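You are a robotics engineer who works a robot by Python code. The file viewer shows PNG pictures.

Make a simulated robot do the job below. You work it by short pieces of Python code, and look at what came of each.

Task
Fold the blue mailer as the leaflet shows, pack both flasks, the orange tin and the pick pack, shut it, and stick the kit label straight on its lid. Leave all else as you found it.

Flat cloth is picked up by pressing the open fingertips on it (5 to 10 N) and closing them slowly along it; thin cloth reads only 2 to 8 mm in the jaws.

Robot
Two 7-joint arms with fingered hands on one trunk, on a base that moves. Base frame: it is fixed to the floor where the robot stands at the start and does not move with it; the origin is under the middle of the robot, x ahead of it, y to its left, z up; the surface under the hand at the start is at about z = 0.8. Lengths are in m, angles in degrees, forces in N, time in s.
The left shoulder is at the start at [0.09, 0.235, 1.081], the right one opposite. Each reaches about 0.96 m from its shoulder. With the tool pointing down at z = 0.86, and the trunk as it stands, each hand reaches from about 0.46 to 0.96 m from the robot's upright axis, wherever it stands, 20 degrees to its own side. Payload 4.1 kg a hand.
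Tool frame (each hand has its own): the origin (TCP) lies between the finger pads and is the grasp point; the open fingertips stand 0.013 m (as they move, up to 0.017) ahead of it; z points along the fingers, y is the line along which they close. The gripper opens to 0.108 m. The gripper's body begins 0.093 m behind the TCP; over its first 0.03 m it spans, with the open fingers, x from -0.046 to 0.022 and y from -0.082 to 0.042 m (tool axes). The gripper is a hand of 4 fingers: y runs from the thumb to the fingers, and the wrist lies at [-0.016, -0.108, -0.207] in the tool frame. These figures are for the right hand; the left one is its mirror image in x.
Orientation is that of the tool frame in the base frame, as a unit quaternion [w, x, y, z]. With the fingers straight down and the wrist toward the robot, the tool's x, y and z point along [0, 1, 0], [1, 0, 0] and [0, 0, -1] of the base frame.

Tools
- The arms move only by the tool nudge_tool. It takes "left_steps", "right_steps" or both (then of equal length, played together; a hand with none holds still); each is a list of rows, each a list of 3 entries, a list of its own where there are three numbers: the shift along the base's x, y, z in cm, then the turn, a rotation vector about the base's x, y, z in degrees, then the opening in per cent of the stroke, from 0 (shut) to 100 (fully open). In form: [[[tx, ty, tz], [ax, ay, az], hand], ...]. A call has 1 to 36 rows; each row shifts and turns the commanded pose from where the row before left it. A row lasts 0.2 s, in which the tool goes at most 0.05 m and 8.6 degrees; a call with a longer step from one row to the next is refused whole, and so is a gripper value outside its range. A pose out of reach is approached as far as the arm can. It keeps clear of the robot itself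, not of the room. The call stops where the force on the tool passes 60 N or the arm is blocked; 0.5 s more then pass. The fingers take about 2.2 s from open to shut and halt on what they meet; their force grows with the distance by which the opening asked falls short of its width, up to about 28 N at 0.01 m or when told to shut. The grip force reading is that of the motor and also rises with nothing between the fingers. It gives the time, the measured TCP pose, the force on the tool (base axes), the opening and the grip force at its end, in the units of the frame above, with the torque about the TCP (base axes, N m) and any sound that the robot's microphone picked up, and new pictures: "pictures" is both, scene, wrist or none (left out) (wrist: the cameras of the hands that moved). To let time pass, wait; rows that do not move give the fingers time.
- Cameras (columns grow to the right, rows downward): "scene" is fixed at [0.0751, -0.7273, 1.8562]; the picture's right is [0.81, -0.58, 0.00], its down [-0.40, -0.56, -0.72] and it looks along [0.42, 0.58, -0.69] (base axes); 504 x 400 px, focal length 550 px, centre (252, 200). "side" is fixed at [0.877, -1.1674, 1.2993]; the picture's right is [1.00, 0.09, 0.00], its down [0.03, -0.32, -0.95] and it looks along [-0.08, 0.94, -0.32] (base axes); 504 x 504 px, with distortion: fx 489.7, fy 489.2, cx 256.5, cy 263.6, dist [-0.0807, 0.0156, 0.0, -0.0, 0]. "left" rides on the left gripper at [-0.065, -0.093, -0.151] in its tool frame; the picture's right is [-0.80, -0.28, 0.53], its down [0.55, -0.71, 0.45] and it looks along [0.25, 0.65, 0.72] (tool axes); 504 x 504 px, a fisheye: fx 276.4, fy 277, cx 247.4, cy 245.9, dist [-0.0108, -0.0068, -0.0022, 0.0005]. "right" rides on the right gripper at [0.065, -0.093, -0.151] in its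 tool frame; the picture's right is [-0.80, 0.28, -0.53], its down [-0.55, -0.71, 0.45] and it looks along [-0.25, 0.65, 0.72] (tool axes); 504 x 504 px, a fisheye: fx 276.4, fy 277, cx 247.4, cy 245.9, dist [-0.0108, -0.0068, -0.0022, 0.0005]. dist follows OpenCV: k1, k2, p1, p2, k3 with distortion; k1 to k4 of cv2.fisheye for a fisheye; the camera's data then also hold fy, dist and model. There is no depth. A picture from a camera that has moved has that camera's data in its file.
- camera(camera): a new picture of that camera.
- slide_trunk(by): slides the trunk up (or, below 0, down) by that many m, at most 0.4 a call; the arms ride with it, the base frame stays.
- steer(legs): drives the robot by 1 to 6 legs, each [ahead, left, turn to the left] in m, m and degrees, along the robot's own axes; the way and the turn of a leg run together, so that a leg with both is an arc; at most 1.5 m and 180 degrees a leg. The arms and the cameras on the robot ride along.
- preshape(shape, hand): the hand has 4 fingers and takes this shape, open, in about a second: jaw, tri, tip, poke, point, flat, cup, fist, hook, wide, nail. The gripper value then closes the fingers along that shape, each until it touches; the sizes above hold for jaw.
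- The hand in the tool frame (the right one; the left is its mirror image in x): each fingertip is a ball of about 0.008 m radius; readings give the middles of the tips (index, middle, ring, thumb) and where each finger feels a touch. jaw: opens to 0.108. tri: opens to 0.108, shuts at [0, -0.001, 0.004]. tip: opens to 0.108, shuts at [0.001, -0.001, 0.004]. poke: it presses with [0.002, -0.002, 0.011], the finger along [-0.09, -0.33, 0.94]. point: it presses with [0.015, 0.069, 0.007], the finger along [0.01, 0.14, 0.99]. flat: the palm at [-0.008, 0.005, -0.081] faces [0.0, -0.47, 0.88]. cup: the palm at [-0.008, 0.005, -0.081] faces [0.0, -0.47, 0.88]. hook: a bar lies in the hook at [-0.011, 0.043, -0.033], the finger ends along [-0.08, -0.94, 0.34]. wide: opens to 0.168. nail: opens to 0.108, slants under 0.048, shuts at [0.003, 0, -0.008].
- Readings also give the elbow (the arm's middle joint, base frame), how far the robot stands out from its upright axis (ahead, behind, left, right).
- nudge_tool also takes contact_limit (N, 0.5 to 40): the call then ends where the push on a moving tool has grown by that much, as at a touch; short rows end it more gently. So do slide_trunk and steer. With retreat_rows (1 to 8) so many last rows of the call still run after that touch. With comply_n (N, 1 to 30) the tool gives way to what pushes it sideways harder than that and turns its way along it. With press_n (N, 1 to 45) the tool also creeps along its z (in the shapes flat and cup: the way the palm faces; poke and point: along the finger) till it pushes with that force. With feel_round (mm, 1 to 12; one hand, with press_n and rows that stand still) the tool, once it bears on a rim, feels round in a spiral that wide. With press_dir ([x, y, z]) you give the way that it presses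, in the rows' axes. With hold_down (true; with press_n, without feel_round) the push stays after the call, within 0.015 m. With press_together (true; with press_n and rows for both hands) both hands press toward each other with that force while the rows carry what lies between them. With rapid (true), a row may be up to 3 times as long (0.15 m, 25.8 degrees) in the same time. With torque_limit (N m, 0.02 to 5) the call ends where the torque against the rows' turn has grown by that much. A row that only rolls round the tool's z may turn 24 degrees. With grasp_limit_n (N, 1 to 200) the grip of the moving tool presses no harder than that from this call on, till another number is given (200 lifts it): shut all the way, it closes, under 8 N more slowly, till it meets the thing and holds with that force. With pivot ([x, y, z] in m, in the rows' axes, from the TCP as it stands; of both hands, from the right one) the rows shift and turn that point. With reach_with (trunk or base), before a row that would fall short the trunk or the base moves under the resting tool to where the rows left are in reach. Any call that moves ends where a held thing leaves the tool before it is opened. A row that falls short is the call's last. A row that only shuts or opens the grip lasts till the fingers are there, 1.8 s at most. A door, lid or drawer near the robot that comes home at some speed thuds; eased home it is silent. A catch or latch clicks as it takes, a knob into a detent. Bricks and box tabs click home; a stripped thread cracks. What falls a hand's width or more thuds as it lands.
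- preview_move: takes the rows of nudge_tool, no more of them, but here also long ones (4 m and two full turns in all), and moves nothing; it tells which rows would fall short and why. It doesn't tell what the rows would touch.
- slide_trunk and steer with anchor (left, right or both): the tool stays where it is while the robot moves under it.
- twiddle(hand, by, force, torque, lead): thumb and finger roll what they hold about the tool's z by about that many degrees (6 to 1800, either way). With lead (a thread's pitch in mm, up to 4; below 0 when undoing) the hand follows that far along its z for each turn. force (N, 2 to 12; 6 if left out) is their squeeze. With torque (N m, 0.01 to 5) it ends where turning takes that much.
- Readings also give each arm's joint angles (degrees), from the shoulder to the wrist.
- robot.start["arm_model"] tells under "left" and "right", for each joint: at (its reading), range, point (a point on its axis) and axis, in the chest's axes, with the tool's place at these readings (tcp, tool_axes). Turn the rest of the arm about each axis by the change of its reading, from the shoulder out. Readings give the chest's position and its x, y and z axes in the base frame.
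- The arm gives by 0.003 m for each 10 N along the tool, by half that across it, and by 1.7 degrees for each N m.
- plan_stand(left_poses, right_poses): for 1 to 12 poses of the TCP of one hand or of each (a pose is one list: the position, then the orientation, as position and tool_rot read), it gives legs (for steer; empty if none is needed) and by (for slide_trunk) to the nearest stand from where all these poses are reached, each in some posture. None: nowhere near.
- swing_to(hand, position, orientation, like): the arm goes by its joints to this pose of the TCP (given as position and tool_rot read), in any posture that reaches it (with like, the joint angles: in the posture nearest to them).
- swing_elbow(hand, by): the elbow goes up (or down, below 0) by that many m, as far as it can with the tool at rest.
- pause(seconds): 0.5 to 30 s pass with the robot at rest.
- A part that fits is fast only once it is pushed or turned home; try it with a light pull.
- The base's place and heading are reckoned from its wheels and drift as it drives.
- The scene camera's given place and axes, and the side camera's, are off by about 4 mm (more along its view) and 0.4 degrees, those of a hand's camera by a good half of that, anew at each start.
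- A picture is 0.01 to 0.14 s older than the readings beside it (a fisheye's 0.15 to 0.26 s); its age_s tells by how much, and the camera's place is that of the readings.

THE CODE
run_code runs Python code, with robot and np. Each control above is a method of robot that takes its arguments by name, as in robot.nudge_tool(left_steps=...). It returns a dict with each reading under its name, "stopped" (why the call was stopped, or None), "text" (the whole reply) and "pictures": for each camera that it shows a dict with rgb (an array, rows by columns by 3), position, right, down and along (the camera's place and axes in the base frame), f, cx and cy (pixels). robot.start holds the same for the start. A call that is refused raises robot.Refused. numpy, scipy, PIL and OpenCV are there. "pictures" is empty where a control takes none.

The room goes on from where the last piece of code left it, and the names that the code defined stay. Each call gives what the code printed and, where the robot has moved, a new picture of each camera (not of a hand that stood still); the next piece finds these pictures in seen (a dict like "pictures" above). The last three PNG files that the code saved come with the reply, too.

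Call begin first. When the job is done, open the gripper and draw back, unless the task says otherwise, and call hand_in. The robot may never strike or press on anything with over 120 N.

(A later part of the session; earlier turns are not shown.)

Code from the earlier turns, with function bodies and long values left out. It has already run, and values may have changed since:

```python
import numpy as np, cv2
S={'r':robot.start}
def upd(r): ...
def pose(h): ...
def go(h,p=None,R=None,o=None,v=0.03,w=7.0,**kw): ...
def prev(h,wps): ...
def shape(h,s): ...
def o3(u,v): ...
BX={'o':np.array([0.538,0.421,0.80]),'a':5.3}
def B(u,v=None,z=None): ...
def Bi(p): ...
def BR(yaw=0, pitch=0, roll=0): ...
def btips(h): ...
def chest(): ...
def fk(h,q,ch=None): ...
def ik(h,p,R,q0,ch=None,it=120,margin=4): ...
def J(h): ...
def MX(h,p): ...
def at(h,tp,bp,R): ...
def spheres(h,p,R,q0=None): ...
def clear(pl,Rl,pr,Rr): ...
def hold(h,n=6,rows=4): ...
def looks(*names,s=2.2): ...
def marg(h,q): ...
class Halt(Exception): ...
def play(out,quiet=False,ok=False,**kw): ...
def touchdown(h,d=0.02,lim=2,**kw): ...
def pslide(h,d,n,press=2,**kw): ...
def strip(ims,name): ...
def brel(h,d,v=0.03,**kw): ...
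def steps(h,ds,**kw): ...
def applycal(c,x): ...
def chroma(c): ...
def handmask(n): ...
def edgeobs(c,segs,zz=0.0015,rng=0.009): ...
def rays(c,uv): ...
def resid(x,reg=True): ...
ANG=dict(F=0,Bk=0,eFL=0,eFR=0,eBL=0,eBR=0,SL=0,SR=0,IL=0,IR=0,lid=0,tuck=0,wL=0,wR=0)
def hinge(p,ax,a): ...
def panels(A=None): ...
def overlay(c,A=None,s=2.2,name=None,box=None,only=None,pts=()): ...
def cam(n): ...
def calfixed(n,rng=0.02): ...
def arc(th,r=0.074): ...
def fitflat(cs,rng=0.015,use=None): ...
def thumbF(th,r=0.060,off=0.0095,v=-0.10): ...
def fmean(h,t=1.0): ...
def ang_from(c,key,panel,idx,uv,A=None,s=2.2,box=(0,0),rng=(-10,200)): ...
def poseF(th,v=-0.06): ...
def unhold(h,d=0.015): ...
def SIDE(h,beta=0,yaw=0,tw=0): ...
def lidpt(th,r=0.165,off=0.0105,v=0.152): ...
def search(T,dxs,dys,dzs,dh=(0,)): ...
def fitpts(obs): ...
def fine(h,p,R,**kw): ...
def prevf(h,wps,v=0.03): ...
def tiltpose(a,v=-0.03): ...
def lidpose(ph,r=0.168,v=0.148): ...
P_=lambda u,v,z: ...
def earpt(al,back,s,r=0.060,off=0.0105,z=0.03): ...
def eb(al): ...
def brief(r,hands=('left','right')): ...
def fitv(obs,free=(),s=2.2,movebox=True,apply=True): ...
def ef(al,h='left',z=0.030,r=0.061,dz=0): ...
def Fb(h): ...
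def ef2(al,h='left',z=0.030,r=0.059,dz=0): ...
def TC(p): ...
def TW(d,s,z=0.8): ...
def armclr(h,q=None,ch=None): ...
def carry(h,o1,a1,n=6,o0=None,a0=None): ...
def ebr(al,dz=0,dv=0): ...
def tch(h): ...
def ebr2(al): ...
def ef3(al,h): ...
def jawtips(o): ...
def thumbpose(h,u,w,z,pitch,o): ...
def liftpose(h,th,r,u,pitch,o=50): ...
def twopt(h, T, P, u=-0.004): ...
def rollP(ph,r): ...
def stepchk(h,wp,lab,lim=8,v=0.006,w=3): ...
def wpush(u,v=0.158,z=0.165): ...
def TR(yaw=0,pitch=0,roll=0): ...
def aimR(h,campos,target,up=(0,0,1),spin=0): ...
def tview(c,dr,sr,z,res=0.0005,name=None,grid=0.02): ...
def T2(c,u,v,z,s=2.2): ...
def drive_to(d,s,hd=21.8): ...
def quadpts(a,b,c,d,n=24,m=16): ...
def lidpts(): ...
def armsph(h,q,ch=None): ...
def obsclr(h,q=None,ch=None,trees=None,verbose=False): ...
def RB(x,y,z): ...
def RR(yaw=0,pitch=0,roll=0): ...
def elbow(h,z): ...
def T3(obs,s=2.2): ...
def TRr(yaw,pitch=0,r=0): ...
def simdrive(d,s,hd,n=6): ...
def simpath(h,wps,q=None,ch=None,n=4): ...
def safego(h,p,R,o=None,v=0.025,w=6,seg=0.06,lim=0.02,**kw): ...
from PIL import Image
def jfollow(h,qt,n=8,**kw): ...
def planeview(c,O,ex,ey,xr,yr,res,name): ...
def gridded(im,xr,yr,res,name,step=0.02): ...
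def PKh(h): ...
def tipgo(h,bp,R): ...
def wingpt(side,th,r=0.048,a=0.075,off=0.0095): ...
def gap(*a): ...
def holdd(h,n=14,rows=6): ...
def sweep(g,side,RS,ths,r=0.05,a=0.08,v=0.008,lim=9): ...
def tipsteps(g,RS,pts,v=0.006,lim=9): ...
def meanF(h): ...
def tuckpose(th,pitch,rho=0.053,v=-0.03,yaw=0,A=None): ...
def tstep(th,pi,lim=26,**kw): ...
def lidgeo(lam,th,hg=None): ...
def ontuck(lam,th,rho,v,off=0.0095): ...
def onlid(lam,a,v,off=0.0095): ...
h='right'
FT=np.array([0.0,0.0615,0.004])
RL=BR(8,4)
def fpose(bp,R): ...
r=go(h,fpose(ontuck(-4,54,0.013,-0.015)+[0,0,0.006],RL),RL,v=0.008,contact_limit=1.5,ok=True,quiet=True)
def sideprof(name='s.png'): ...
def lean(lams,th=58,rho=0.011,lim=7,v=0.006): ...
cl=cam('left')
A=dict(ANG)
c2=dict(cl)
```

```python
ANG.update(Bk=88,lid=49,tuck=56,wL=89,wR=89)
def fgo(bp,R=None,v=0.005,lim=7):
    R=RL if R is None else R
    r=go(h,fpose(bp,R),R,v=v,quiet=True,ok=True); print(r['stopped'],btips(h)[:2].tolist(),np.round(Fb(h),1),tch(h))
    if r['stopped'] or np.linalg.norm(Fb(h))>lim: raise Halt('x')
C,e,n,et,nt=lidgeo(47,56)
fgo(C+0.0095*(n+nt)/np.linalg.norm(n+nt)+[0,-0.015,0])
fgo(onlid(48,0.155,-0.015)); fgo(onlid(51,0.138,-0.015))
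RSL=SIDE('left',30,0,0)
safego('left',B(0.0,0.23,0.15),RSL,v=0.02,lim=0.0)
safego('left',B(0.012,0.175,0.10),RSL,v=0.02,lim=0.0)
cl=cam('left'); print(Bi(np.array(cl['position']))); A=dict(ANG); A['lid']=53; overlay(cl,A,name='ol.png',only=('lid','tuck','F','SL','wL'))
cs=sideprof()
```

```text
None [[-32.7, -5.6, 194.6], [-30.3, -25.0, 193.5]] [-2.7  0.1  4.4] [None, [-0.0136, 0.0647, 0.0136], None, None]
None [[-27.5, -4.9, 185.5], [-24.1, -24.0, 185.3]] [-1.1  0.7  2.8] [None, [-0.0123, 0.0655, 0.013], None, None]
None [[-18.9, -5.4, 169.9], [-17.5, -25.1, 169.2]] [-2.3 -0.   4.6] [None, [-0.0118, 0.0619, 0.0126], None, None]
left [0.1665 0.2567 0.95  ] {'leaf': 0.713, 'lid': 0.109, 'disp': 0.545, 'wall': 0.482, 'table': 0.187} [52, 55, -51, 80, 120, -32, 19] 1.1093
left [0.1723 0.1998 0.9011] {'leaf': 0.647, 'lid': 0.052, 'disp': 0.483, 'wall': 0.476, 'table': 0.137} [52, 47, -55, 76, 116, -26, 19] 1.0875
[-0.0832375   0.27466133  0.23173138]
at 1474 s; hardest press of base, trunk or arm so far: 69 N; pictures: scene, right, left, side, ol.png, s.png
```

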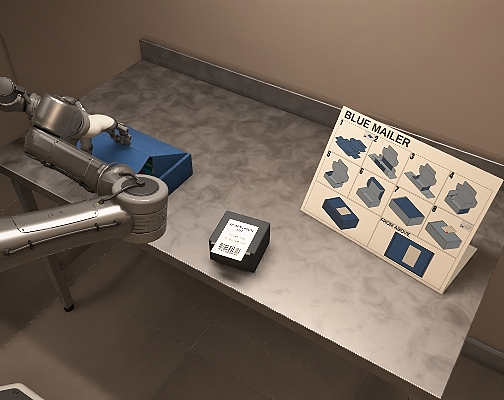

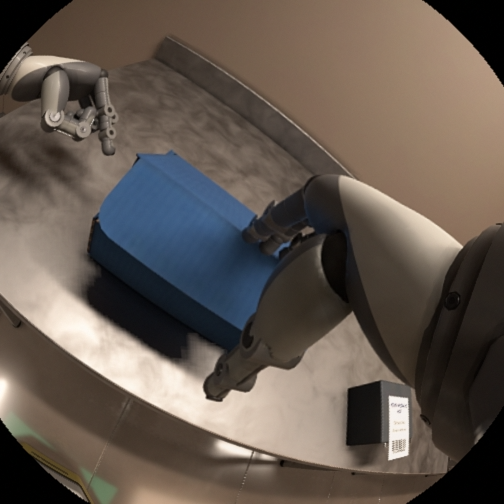

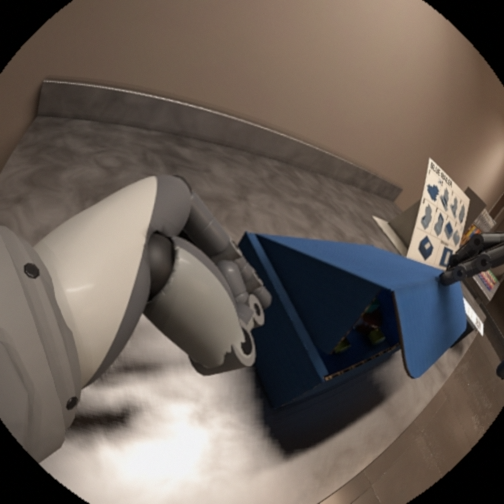

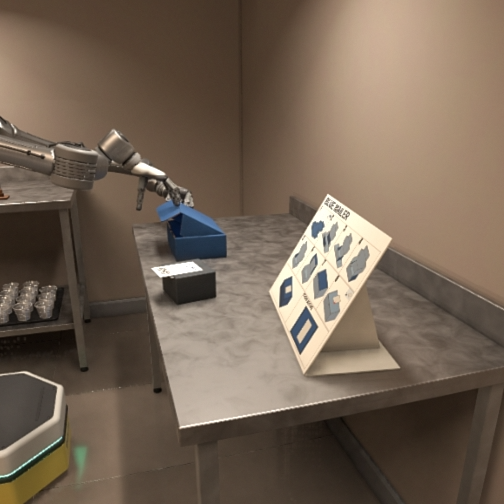

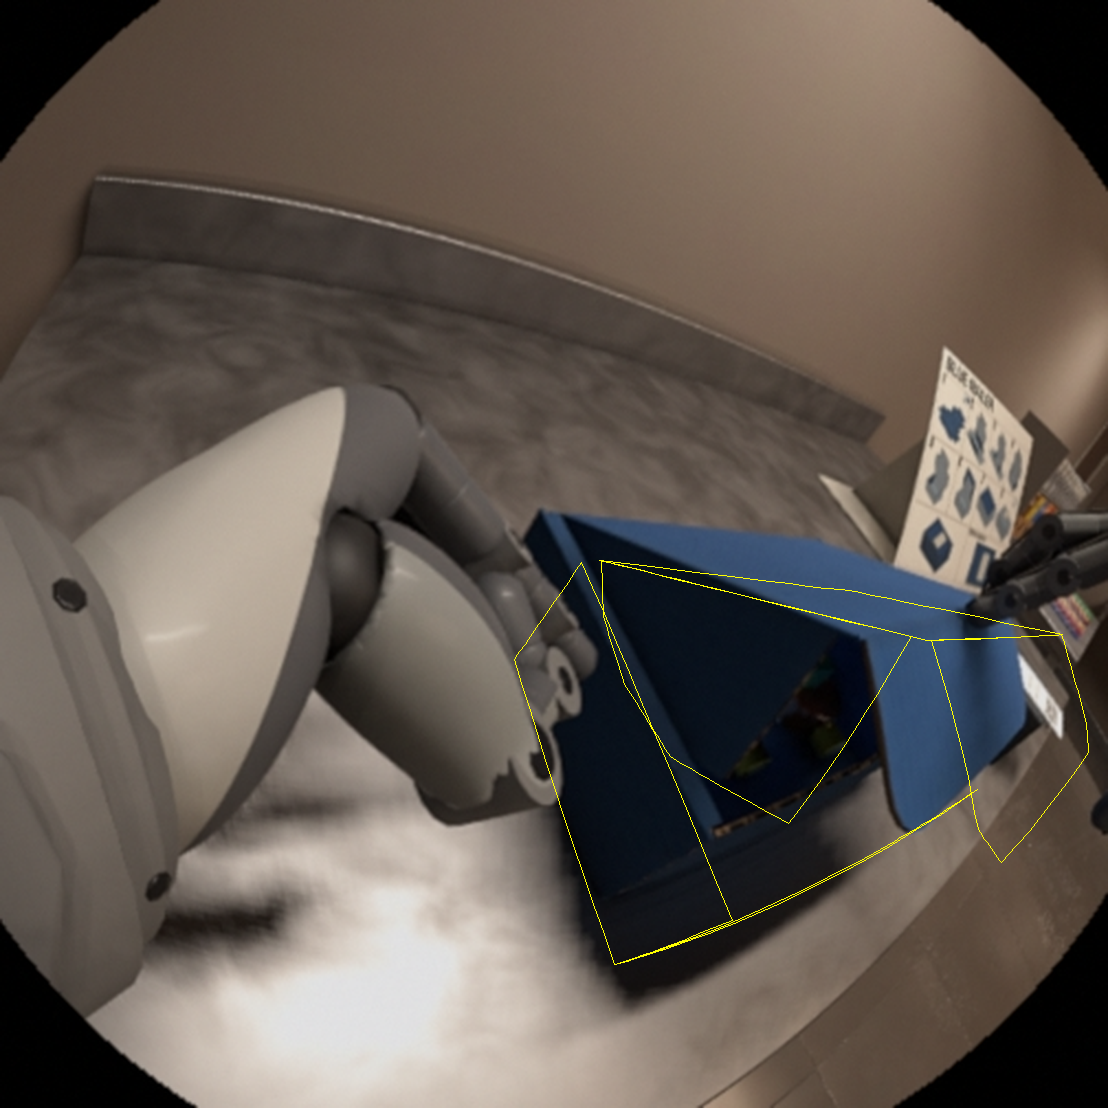

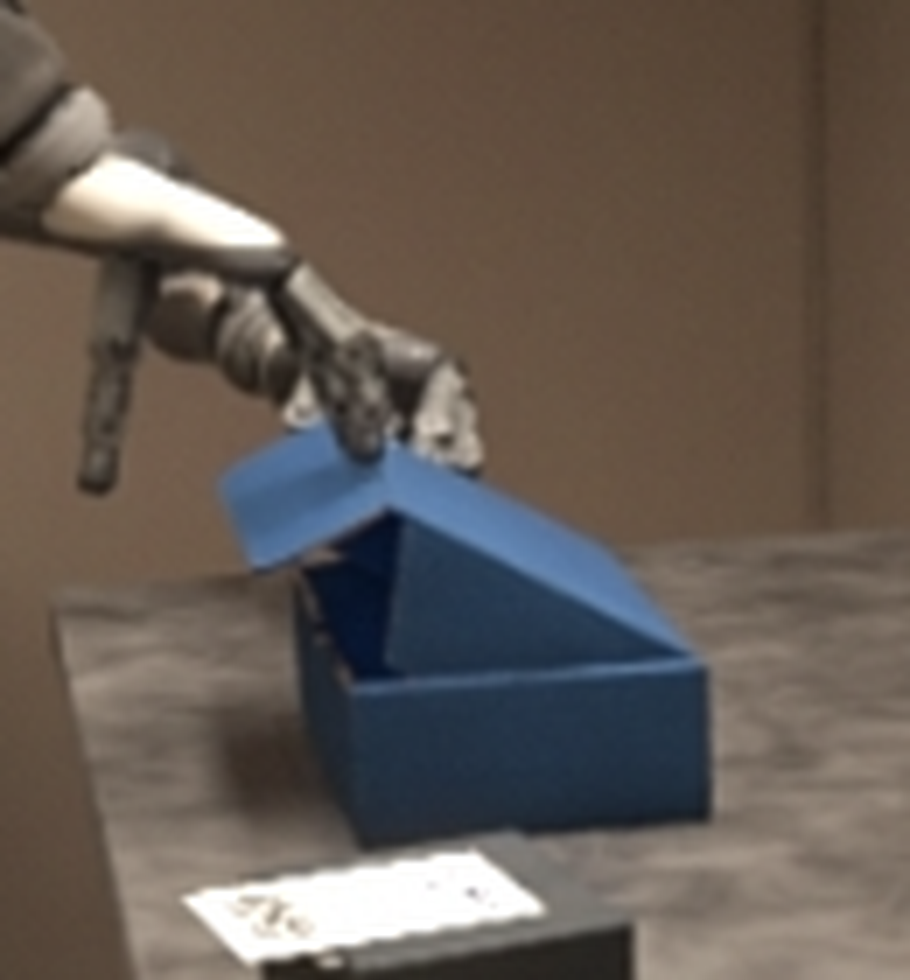

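```python
cr=cam('right'); cs=cam('side')
BX['o']=B(0.04,0,0); BX['a']+=6; ANG['lid']=60
fitv([(cl,543,512,'SL',2),(cl,712,835,'SL',1),(cl,863,637,'lid',1),(cl,606,900,'SL',0),(cr,383,333,'SL',2),(cr,298,342,'lid',1),(cr,203,480,'SL',1)],free=('lid',))
def bright(c,k=1.8):
    c2=dict(c); c2['rgb']=np.clip(c['rgb'].astype(float)*k,0,255).astype(np.uint8); return c2
overlay(bright(cl,1.6),ANG,name='ol.png',only=('lid','tuck','F','SL','wL')); overlay(cr,ANG,name='or.png',only=('lid','tuck','F','SL','SR','base'))
print(btips(h))
```

```text
res [[2, 2], [-1, 4], [-11, 2], [-3, 0], [-2, 0], [9, -2], [8, 3]]
move [ 1.1  3.  -0.6] {'lid': np.float64(61.9)}
{'o': array([0.52173725, 0.42652766, 0.8       ]), 'a': np.float64(20.605076035898875)}
[[ -60.3   -1.9  166.9]
 [ -59.3  -21.5  166.6]
 [ -58.3  -39.6  170.8]
 [-182.2  -23.8  161.1]]
at 1474 s; hardest press of base, trunk or arm so far: 69 N; pictures: ol.png, or.png
```

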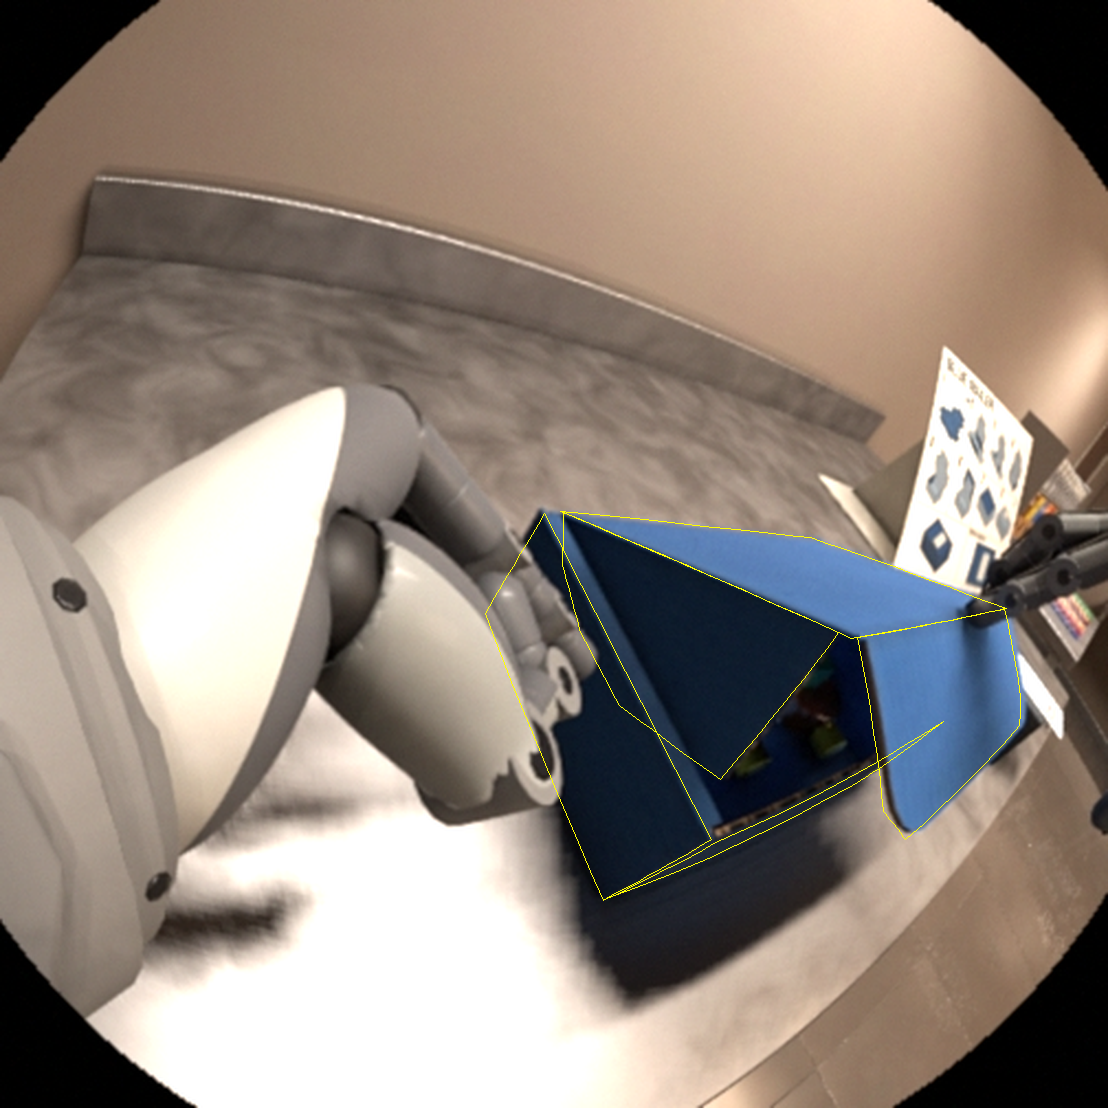

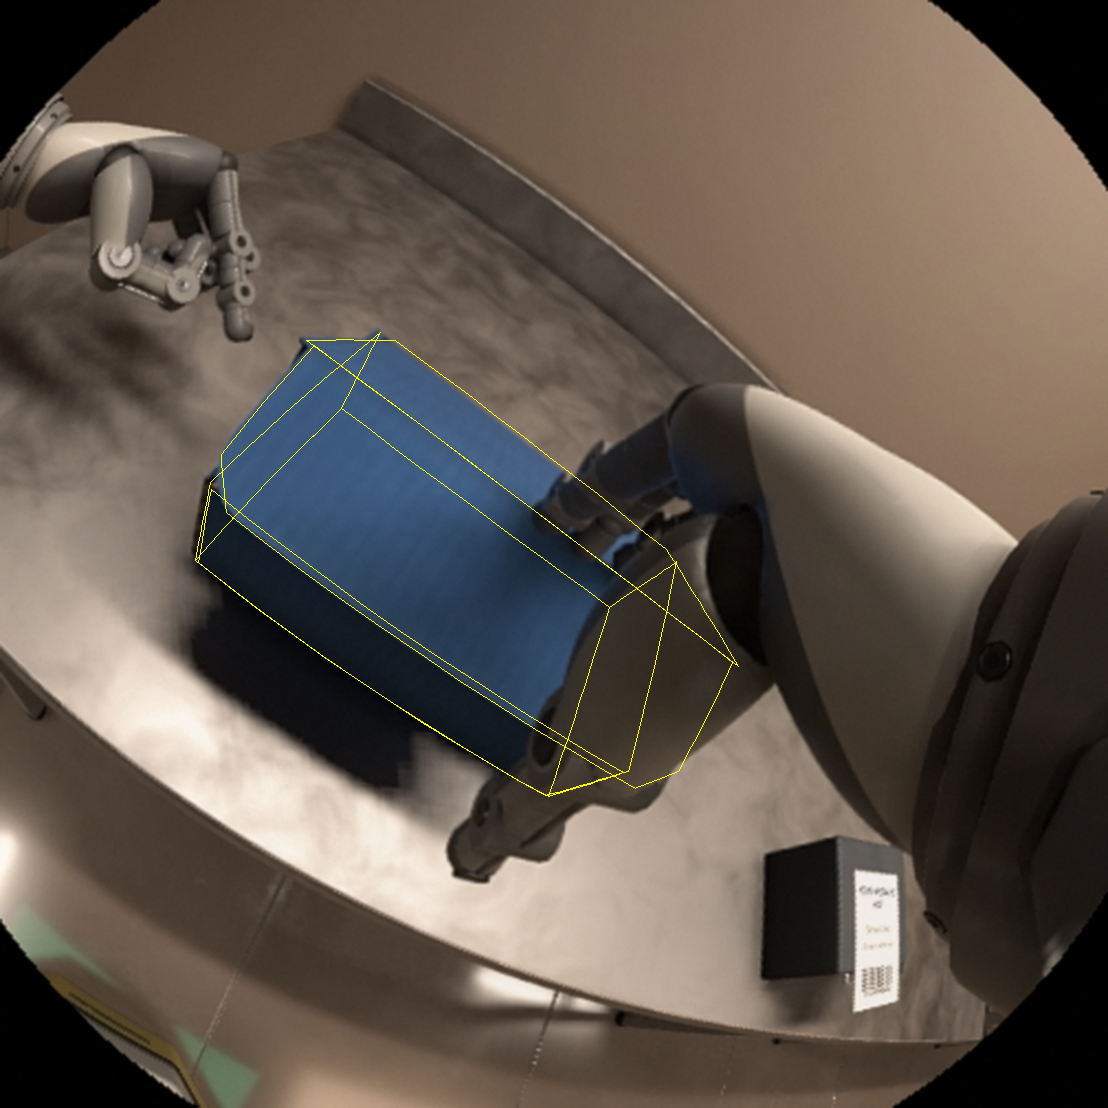

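```python
print(jawtips(40), jawtips(100))
HG=np.array([0.083,0,0.075]); RL=BR(3,4)
for lam in (55,48,41,34,27):
    fgo(ontuck(lam,57,0.001,-0.012,off=0.0105),v=0.008)
p,R=pose(h); go(h,p+[0,0,0.04],R,v=0.01,quiet=True)
safego('left',B(0.105,0.19,0.075),SIDE('left',30,0,0),v=0.02,lim=-0.01)
cl=cam('left'); A=dict(ANG); A['lid']=30; A['tuck']=54; overlay(bright(cl,1.5),A,name='ol.png',only=('lid','tuck','F','SL','wL')); cs=sideprof()
```

```text
(array([0.009 , 0.0292, 0.004 ]), array([-0.0022, -0.0298,  0.003 ])) (array([0.009, 0.061, 0.004]), array([-0.007, -0.061,  0.003]))
None [[-55.1, -2.5, 176.8], [-53.9, -22.2, 176.5]] [-0.5 -0.1  1.5] [None, [-0.0119, 0.0647, 0.0111], None, None]
None [[-39.4, -2.0, 193.5], [-39.4, -22.2, 193.1]] [-0.4  1.1  0.8] [None, [-0.0141, 0.063, 0.0135], None, None]
None [[-26.3, -2.6, 206.7], [-25.9, -22.8, 206.1]] [-1.9  0.3  2.1] [None, [-0.0142, 0.0639, 0.0132], None, None]
None [[-7.8, -3.6, 219.7], [-4.8, -23.1, 219.2]] [-0.   1.1 -0.5] None
None [[9.3, -1.0, 228.8], [10.5, -20.5, 228.7]] [-0.6 -0.4 -0.5] None
t=1485.2 | l box=[87.5, 184.8, 77.5] F=[-0.3, 0.6, 0.4] op=0.0004 g=0.1
    left hand out of reach, approached as far as the arm can: row 2 (row 2: the arm is stretched; short by 0.009 m and 0.0 degrees)
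    hardest press of base, trunk or arm so far: 69 N
    stops so far: 1
Traceback (most recent call last):
  File "code233", line 6, in <module>
    safego('left',B(0.105,0.19,0.075),SIDE('left',30,0,0),v=0.02,lim=-0.01)
    ~~~~~~^^^^^^^^^^^^^^^^^^^^^^^^^^^^^^^^^^^^^^^^^^^^^^^^^^^^^^^^^^^^^^^^^
  File "code149", line 7, in safego
    go(h,p0+(p-p0)*t,Rot.from_rotvec(rv*t).as_matrix()@R0,None if o is None else o0+(o-o0)*t,v=v,w=w,quiet=True,**kw)
    ~~^^^^^^^^^^^^^^^^^^^^^^^^^^^^^^^^^^^^^^^^^^^^^^^^^^^^^^^^^^^^^^^^^^^^^^^^^^^^^^^^^^^^^^^^^^^^^^^^^^^^^^^^^^^^^^^
Halt: halt
at 1485 s; hardest press of base, trunk or arm so far: 69 N; pictures: scene, right, left, side
```

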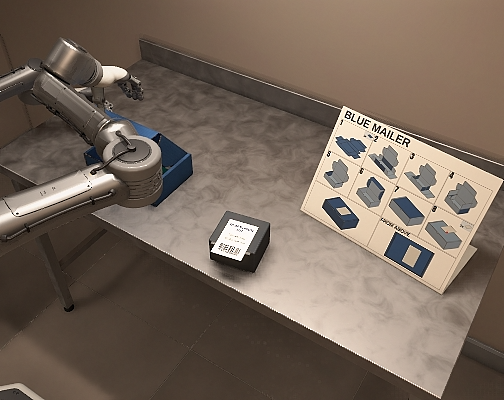

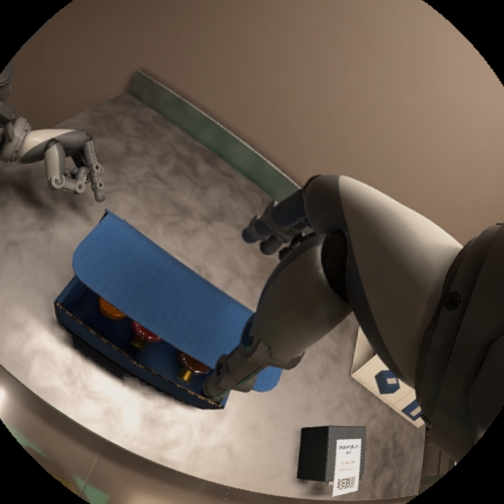

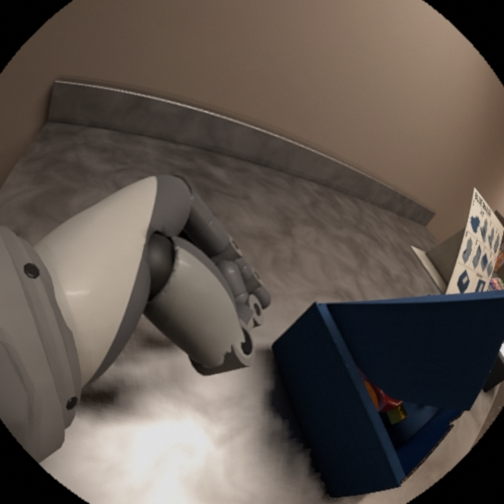

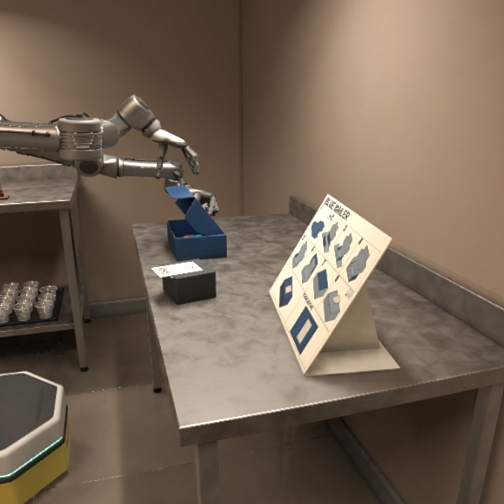

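```python
go('left',B(0.075,0.20,0.085),SIDE('left',30,0,0),v=0.01,quiet=True)
r=upd(robot.steer(legs=[[0.08,0,0]],anchor='both')); brief(r)
print(J('left'),J('right'),S['r']['left_elbow'],S['r']['right_elbow'],armclr('left'),armclr('right'))
ANG.update(lid=39,tuck=54)
cl=cam('left'); cr=cam('right'); overlay(bright(cl,1.5),ANG,name='ol.png',only=('lid','tuck','F','SL','wL')); overlay(cr,ANG,name='or.png',only=('lid','tuck','F','SL','SR')); cs=sideprof()
```

```text
t=1488.6 | l box=[65.6, 202.0, 89.1] F=[-0.3, 0.3, -0.4] op=0.0004 g=0.1 | r box=[-55.6, -11.8, 268.6] F=[-0.5, 0.2, -0.4] op=0.1049 g=0.1
    hardest press of base, trunk or arm so far: 69 N
    stops so far: 1
[ 35.2  29.5 -16.1  78.3  76.7 -48.9  28.8] [ 76.4  44.6 -66.4 119.9  46.5 -91.1  86.1] [0.0077, 0.6903, 0.9605] [0.4071, -0.0046, 1.2058] 0.11788971411337959 0.3601564948597994
at 1489 s; hardest press of base, trunk or arm so far: 69 N; pictures: scene, right, left, side, ol.png, or.png, s.png
```

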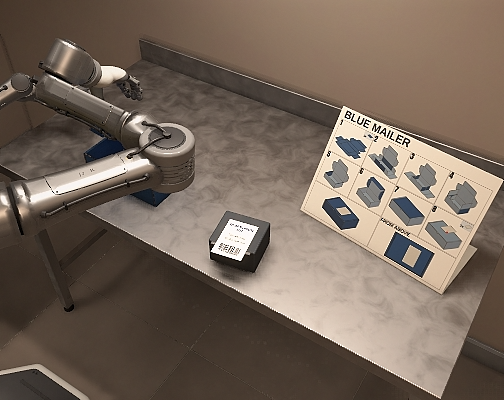

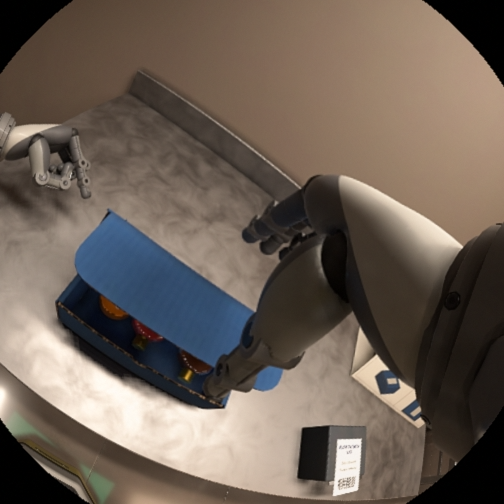

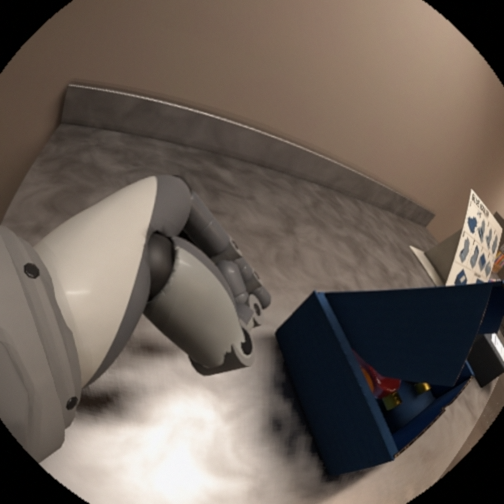

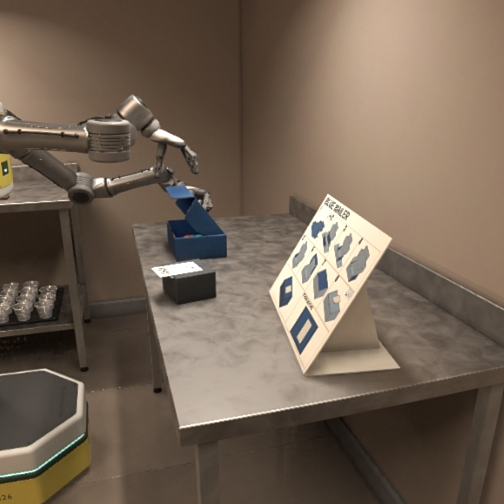

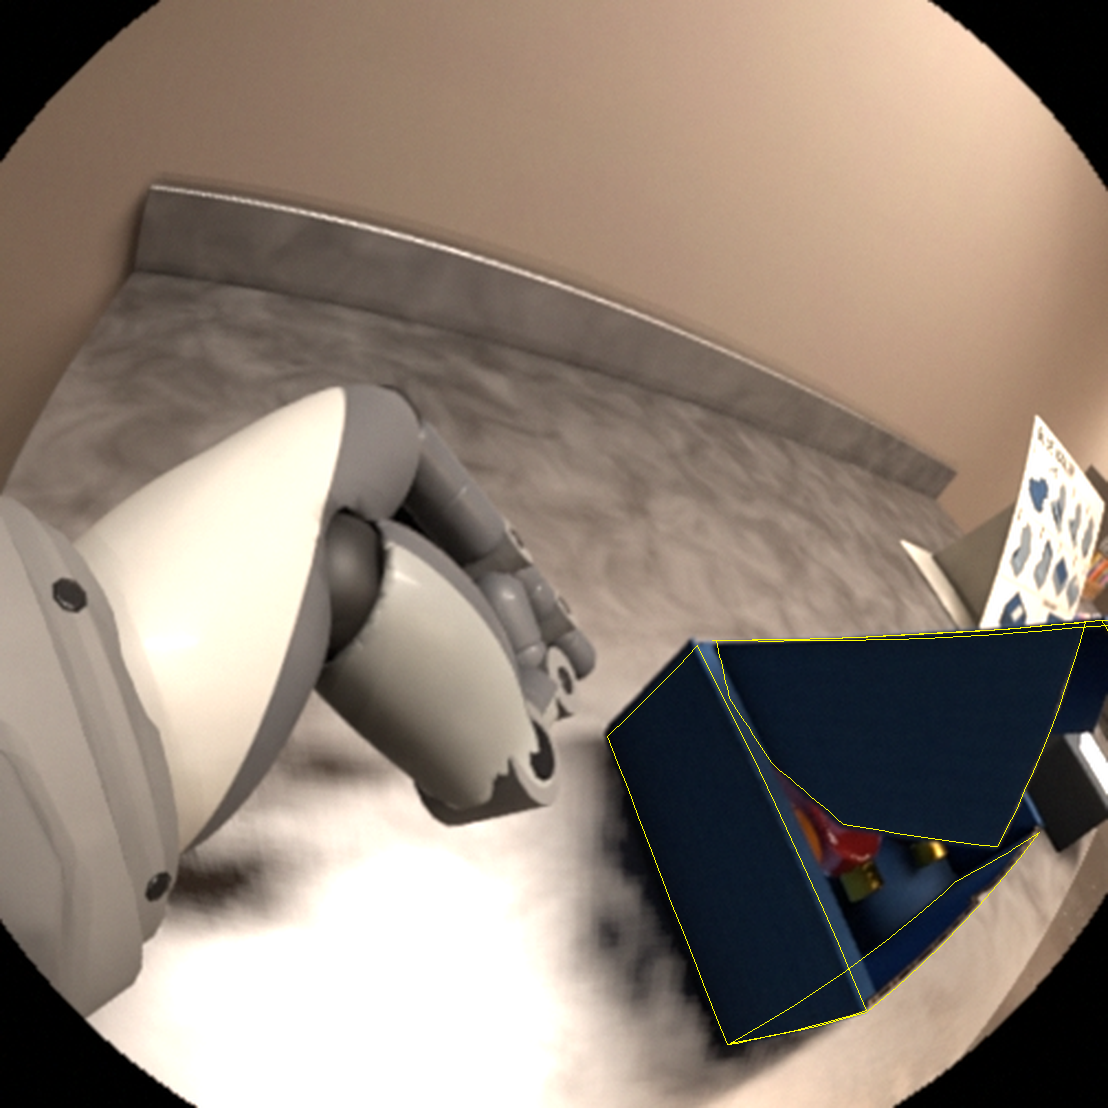

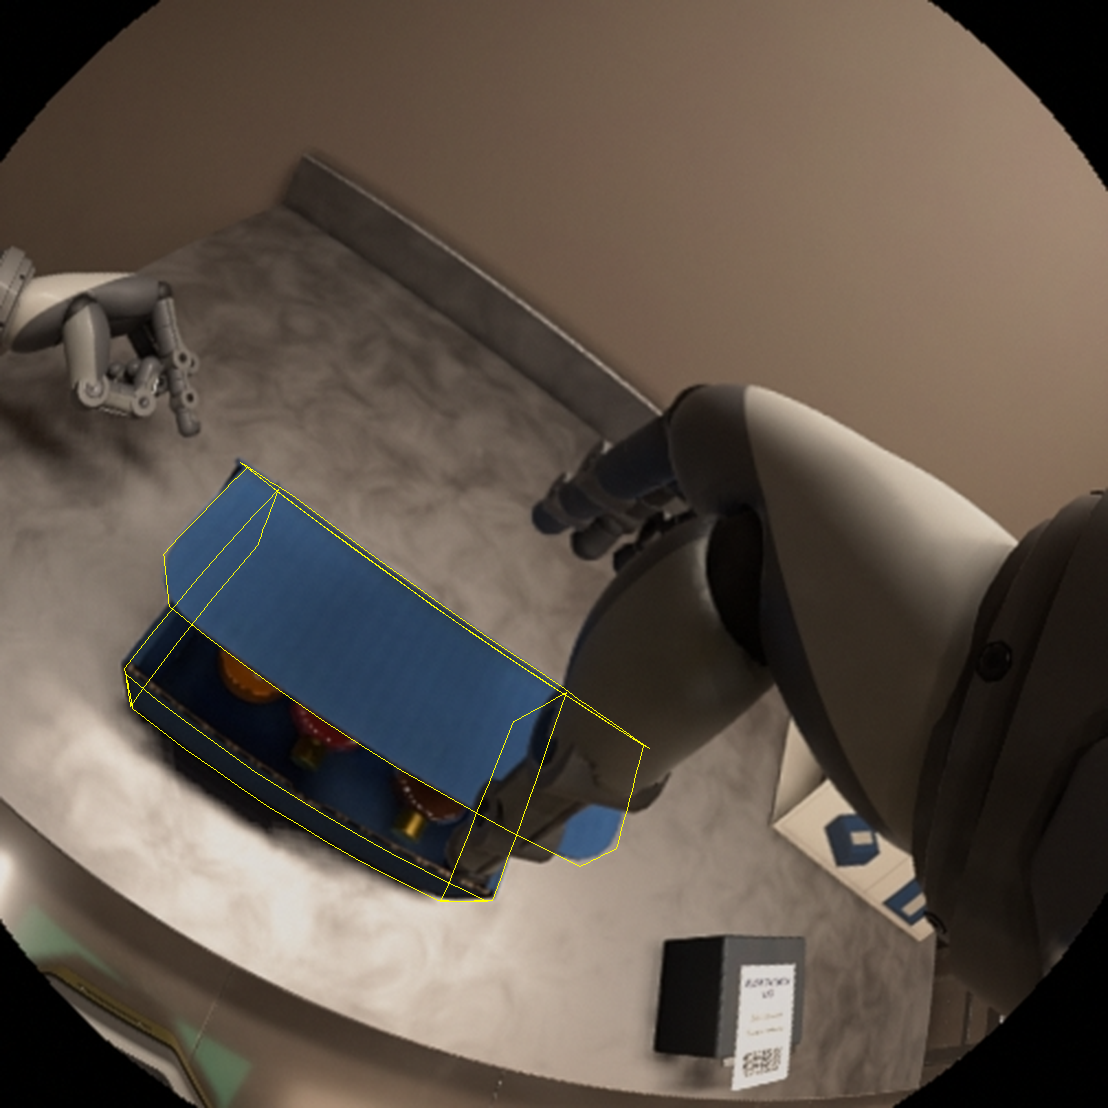

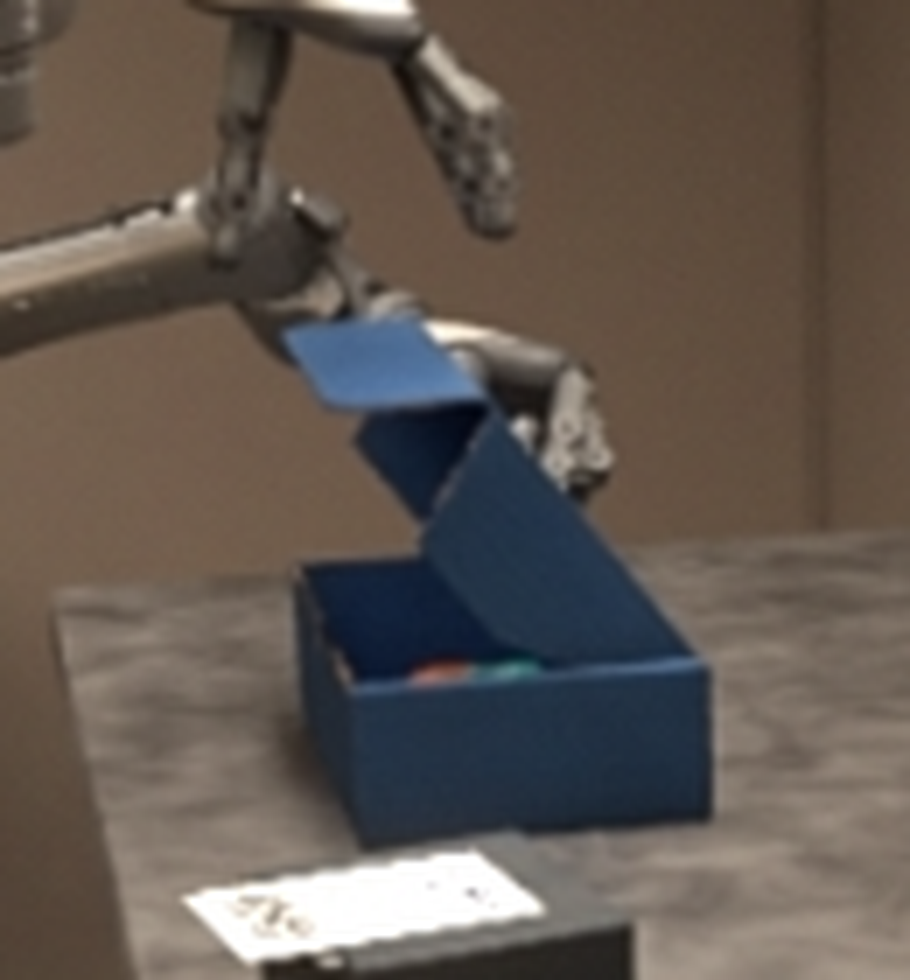

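```python
elbow('left',1.08)
g='left'; RS=SIDE('left',30,0,0)
go(g,tipgo(g,(0.104,0.165,0.07),RS),RS,v=0.012,quiet=True)
r=go(g,tipgo(g,(0.104,0.106,0.056),RS),RS,v=0.008,contact_limit=1.5,ok=True,quiet=True); print(r['stopped'],btips(g)[0],Fb(g),tch(g),armclr(g))
r=go(g,tipgo(g,(0.0925,0.106,0.056),RS),RS,v=0.003,contact_limit=1.5,ok=True,quiet=True); print(r['stopped'],btips(g)[0],Fb(g),tch(g))
def pinch2(F,T,v):
    F=np.array(F,float); T=np.array(T,float); D=F-T; d=np.hypot(D[0],D[2])
    os_=np.linspace(0,100,101); sep=[(jawtips(o)[0][1]-jawtips(o)[1][1]) for o in os_]; o=float(np.interp(d,sep,os_))
    f,t=jawtips(o); pit=np.degrees(np.arctan2(D[2],D[0]))+np.degrees(np.arctan2(f[2]-t[2],f[1]-t[1]))
    R=BR(0,pit); return B(F[0],v,F[2])-R@np.array([0,f[1],f[2]]),R,o
def pinchpose(lam,th,a=0.135,rho=0.045,v=0.06): return pinch2(onlid(lam,a,0),ontuck(lam,th,rho,0),v)
h='right'; q=J(h)
for lam,th in ((56,50),(58,80),(58,103),(66,103),(71,103)):
    p,R,o=pinchpose(lam,th); q,e=ik(h,p,R,q); C,e_,n,et,nt=lidgeo(lam,th)
    print(lam,th,'o',round(o),np.round(Bi(p),3),np.round(q).astype(int).tolist(),round(float(e),4),np.round(np.min(marg(h,q))),round(gap(*pose('left'),p,R),3),'tip',np.round((C+0.068*et+0.0013*nt)*1000,1),round(float(armclr(h,q)),2))
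```

```text
left elbow [-0.162  0.538] 1.0808 [ 50.6  49.5 -56.8  78.4 112.3 -20.6  24.5]
t=1494.5 | l box=[103.9, 112.3, 55.6] F=[0.6, 0.6, -0.5] op=0.0004 g=0.1
    left_touch: [-, -, -, [-0.0061, -0.0219, -0.0212]]
    hardest press of base, trunk or arm so far: 69 N
    stops so far: 1
    stopped in row 8 (left hand): the force on the tool changed by as much as was asked
stopped in row 8 (left hand): the force on the tool changed by as much as was asked; the commanded pose now lies on the row's line, as far along as the tool got [104.8 108.2  56.2] [ 0.56234817  0.64324532 -0.5       ] [None, None, None, [-0.0061, -0.0219, -0.0212]] 0.09382177572948852
None [ 92.9 107.6  57. ] [0.44552741 0.9008359  1.1       ] [None, None, None, [-0.0062, -0.0219, -0.0205]]
56 50 o 53 [-0.06   0.06   0.164] [73, 31, -74, 107, 42, -89, 91] 0.0 26.0 0.106 tip [-116.2    0.   147.5] 0.3
58 80 o 48 [-0.059  0.06   0.147] [69, 31, -84, 112, 14, -91, 102] 0.0 24.0 0.11 tip [-100.     0.   110.7] 0.26
58 103 o 42 [-0.054  0.06   0.141] [66, 29, -92, 109, -6, -93, 108] 0.0 22.0 0.113 tip [-76.9   0.   96.4] 0.21
66 103 o 42 [-0.061  0.06   0.121] [64, 27, -97, 106, -17, -95, 112] 0.0002 20.0 0.12 tip [-78.3   0.   74. ] 0.17
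71 103 o 42 [-0.065  0.06   0.108] [62, 26, -100, 102, -24, -97, 115] 0.0 18.0 0.125 tip [-77.6   0.   59.9] 0.14
at 1496 s; hardest press of base, trunk or arm so far: 69 N; pictures: scene, left, side
```

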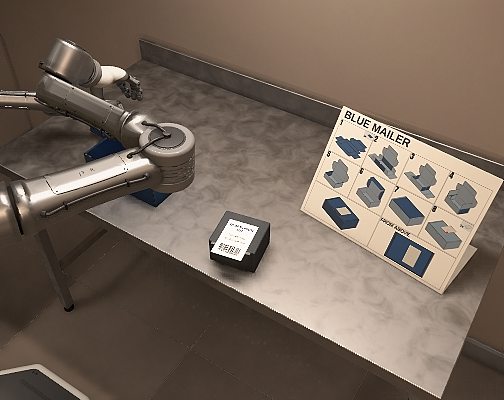

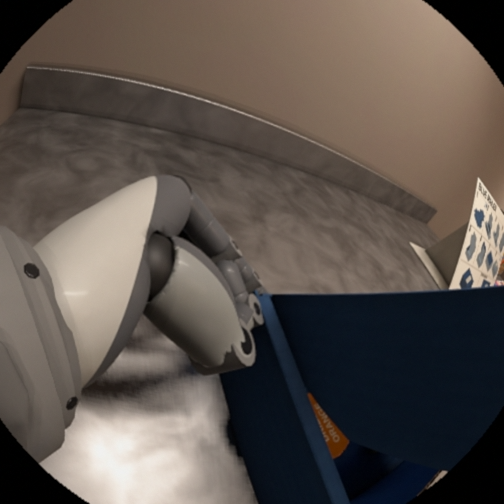

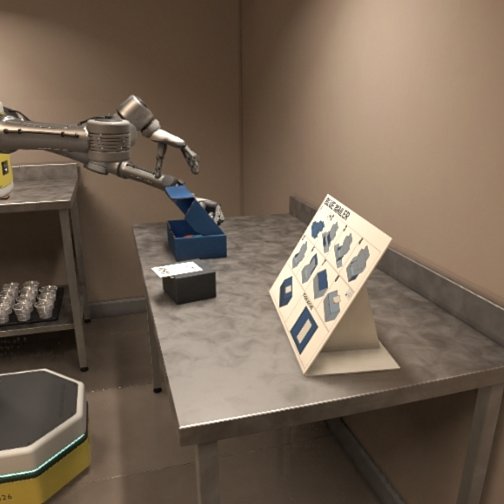

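```python
RL=BR(0,2); FT=np.array([0.0,0.0615,0.004])
safego(h,fpose(onlid(37,0.135,0.06)+[0.012,0,0.065],RL),RL,100,v=0.02,lim=-0.02)
r=go(h,fpose(onlid(37,0.135,0.06,off=0.016),RL),RL,v=0.008,contact_limit=1.5,ok=True,quiet=True); print(r['stopped'],btips(h)[:2].tolist(),Fb(h),tch(h))
for lam in (40,46,51,56): fgo(onlid(lam,0.135,0.06),v=0.006)
cr=cam('right'); cl=cam('left'); A=dict(ANG); A['lid']=58; overlay(bright(cr,1.4),A,name='or.png',only=('lid','tuck','F','SL','SR')); overlay(bright(cl,1.5),A,name='ol.png',only=('lid','tuck','F','SL','wL')); cs=sideprof()
```

```text
right [0.1449 0.0873 1.0562] {'leaf': 0.49, 'lid': 0.052, 'disp': 0.264, 'wall': 0.513, 'table': 0.351} [80, 32, -68, 108, 47, -94, 89] 1.2006
None [[15.2, 68.8, 191.3], [15.6, 49.3, 191.1]] [-0.48071987 -0.99443874  0.3       ] None
None [[2.0, 70.0, 184.5], [2.3, 50.5, 184.3]] [ 1.1  0.2 -0.6] None
None [[-7.0, 70.5, 176.7], [-6.5, 51.0, 176.6]] [0.9 0.4 0. ] [[0.0092, 0.0559, 0.0085], None, None, None]
None [[-16.0, 68.9, 168.0], [-16.5, 49.7, 168.5]] [0.  0.4 1.2] [[0.0092, 0.0566, 0.0087], [-0.01, 0.0589, 0.0104], None, None]
None [[-22.9, 67.8, 159.0], [-21.2, 49.9, 157.9]] [ 0.5 -0.3  0.3] [[0.0079, 0.0568, 0.0085], [-0.0088, 0.0576, 0.0101], None, None]
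at 1505 s; hardest press of base, trunk or arm so far: 69 N; pictures: scene, right, side, or.png, ol.png, s.png
```

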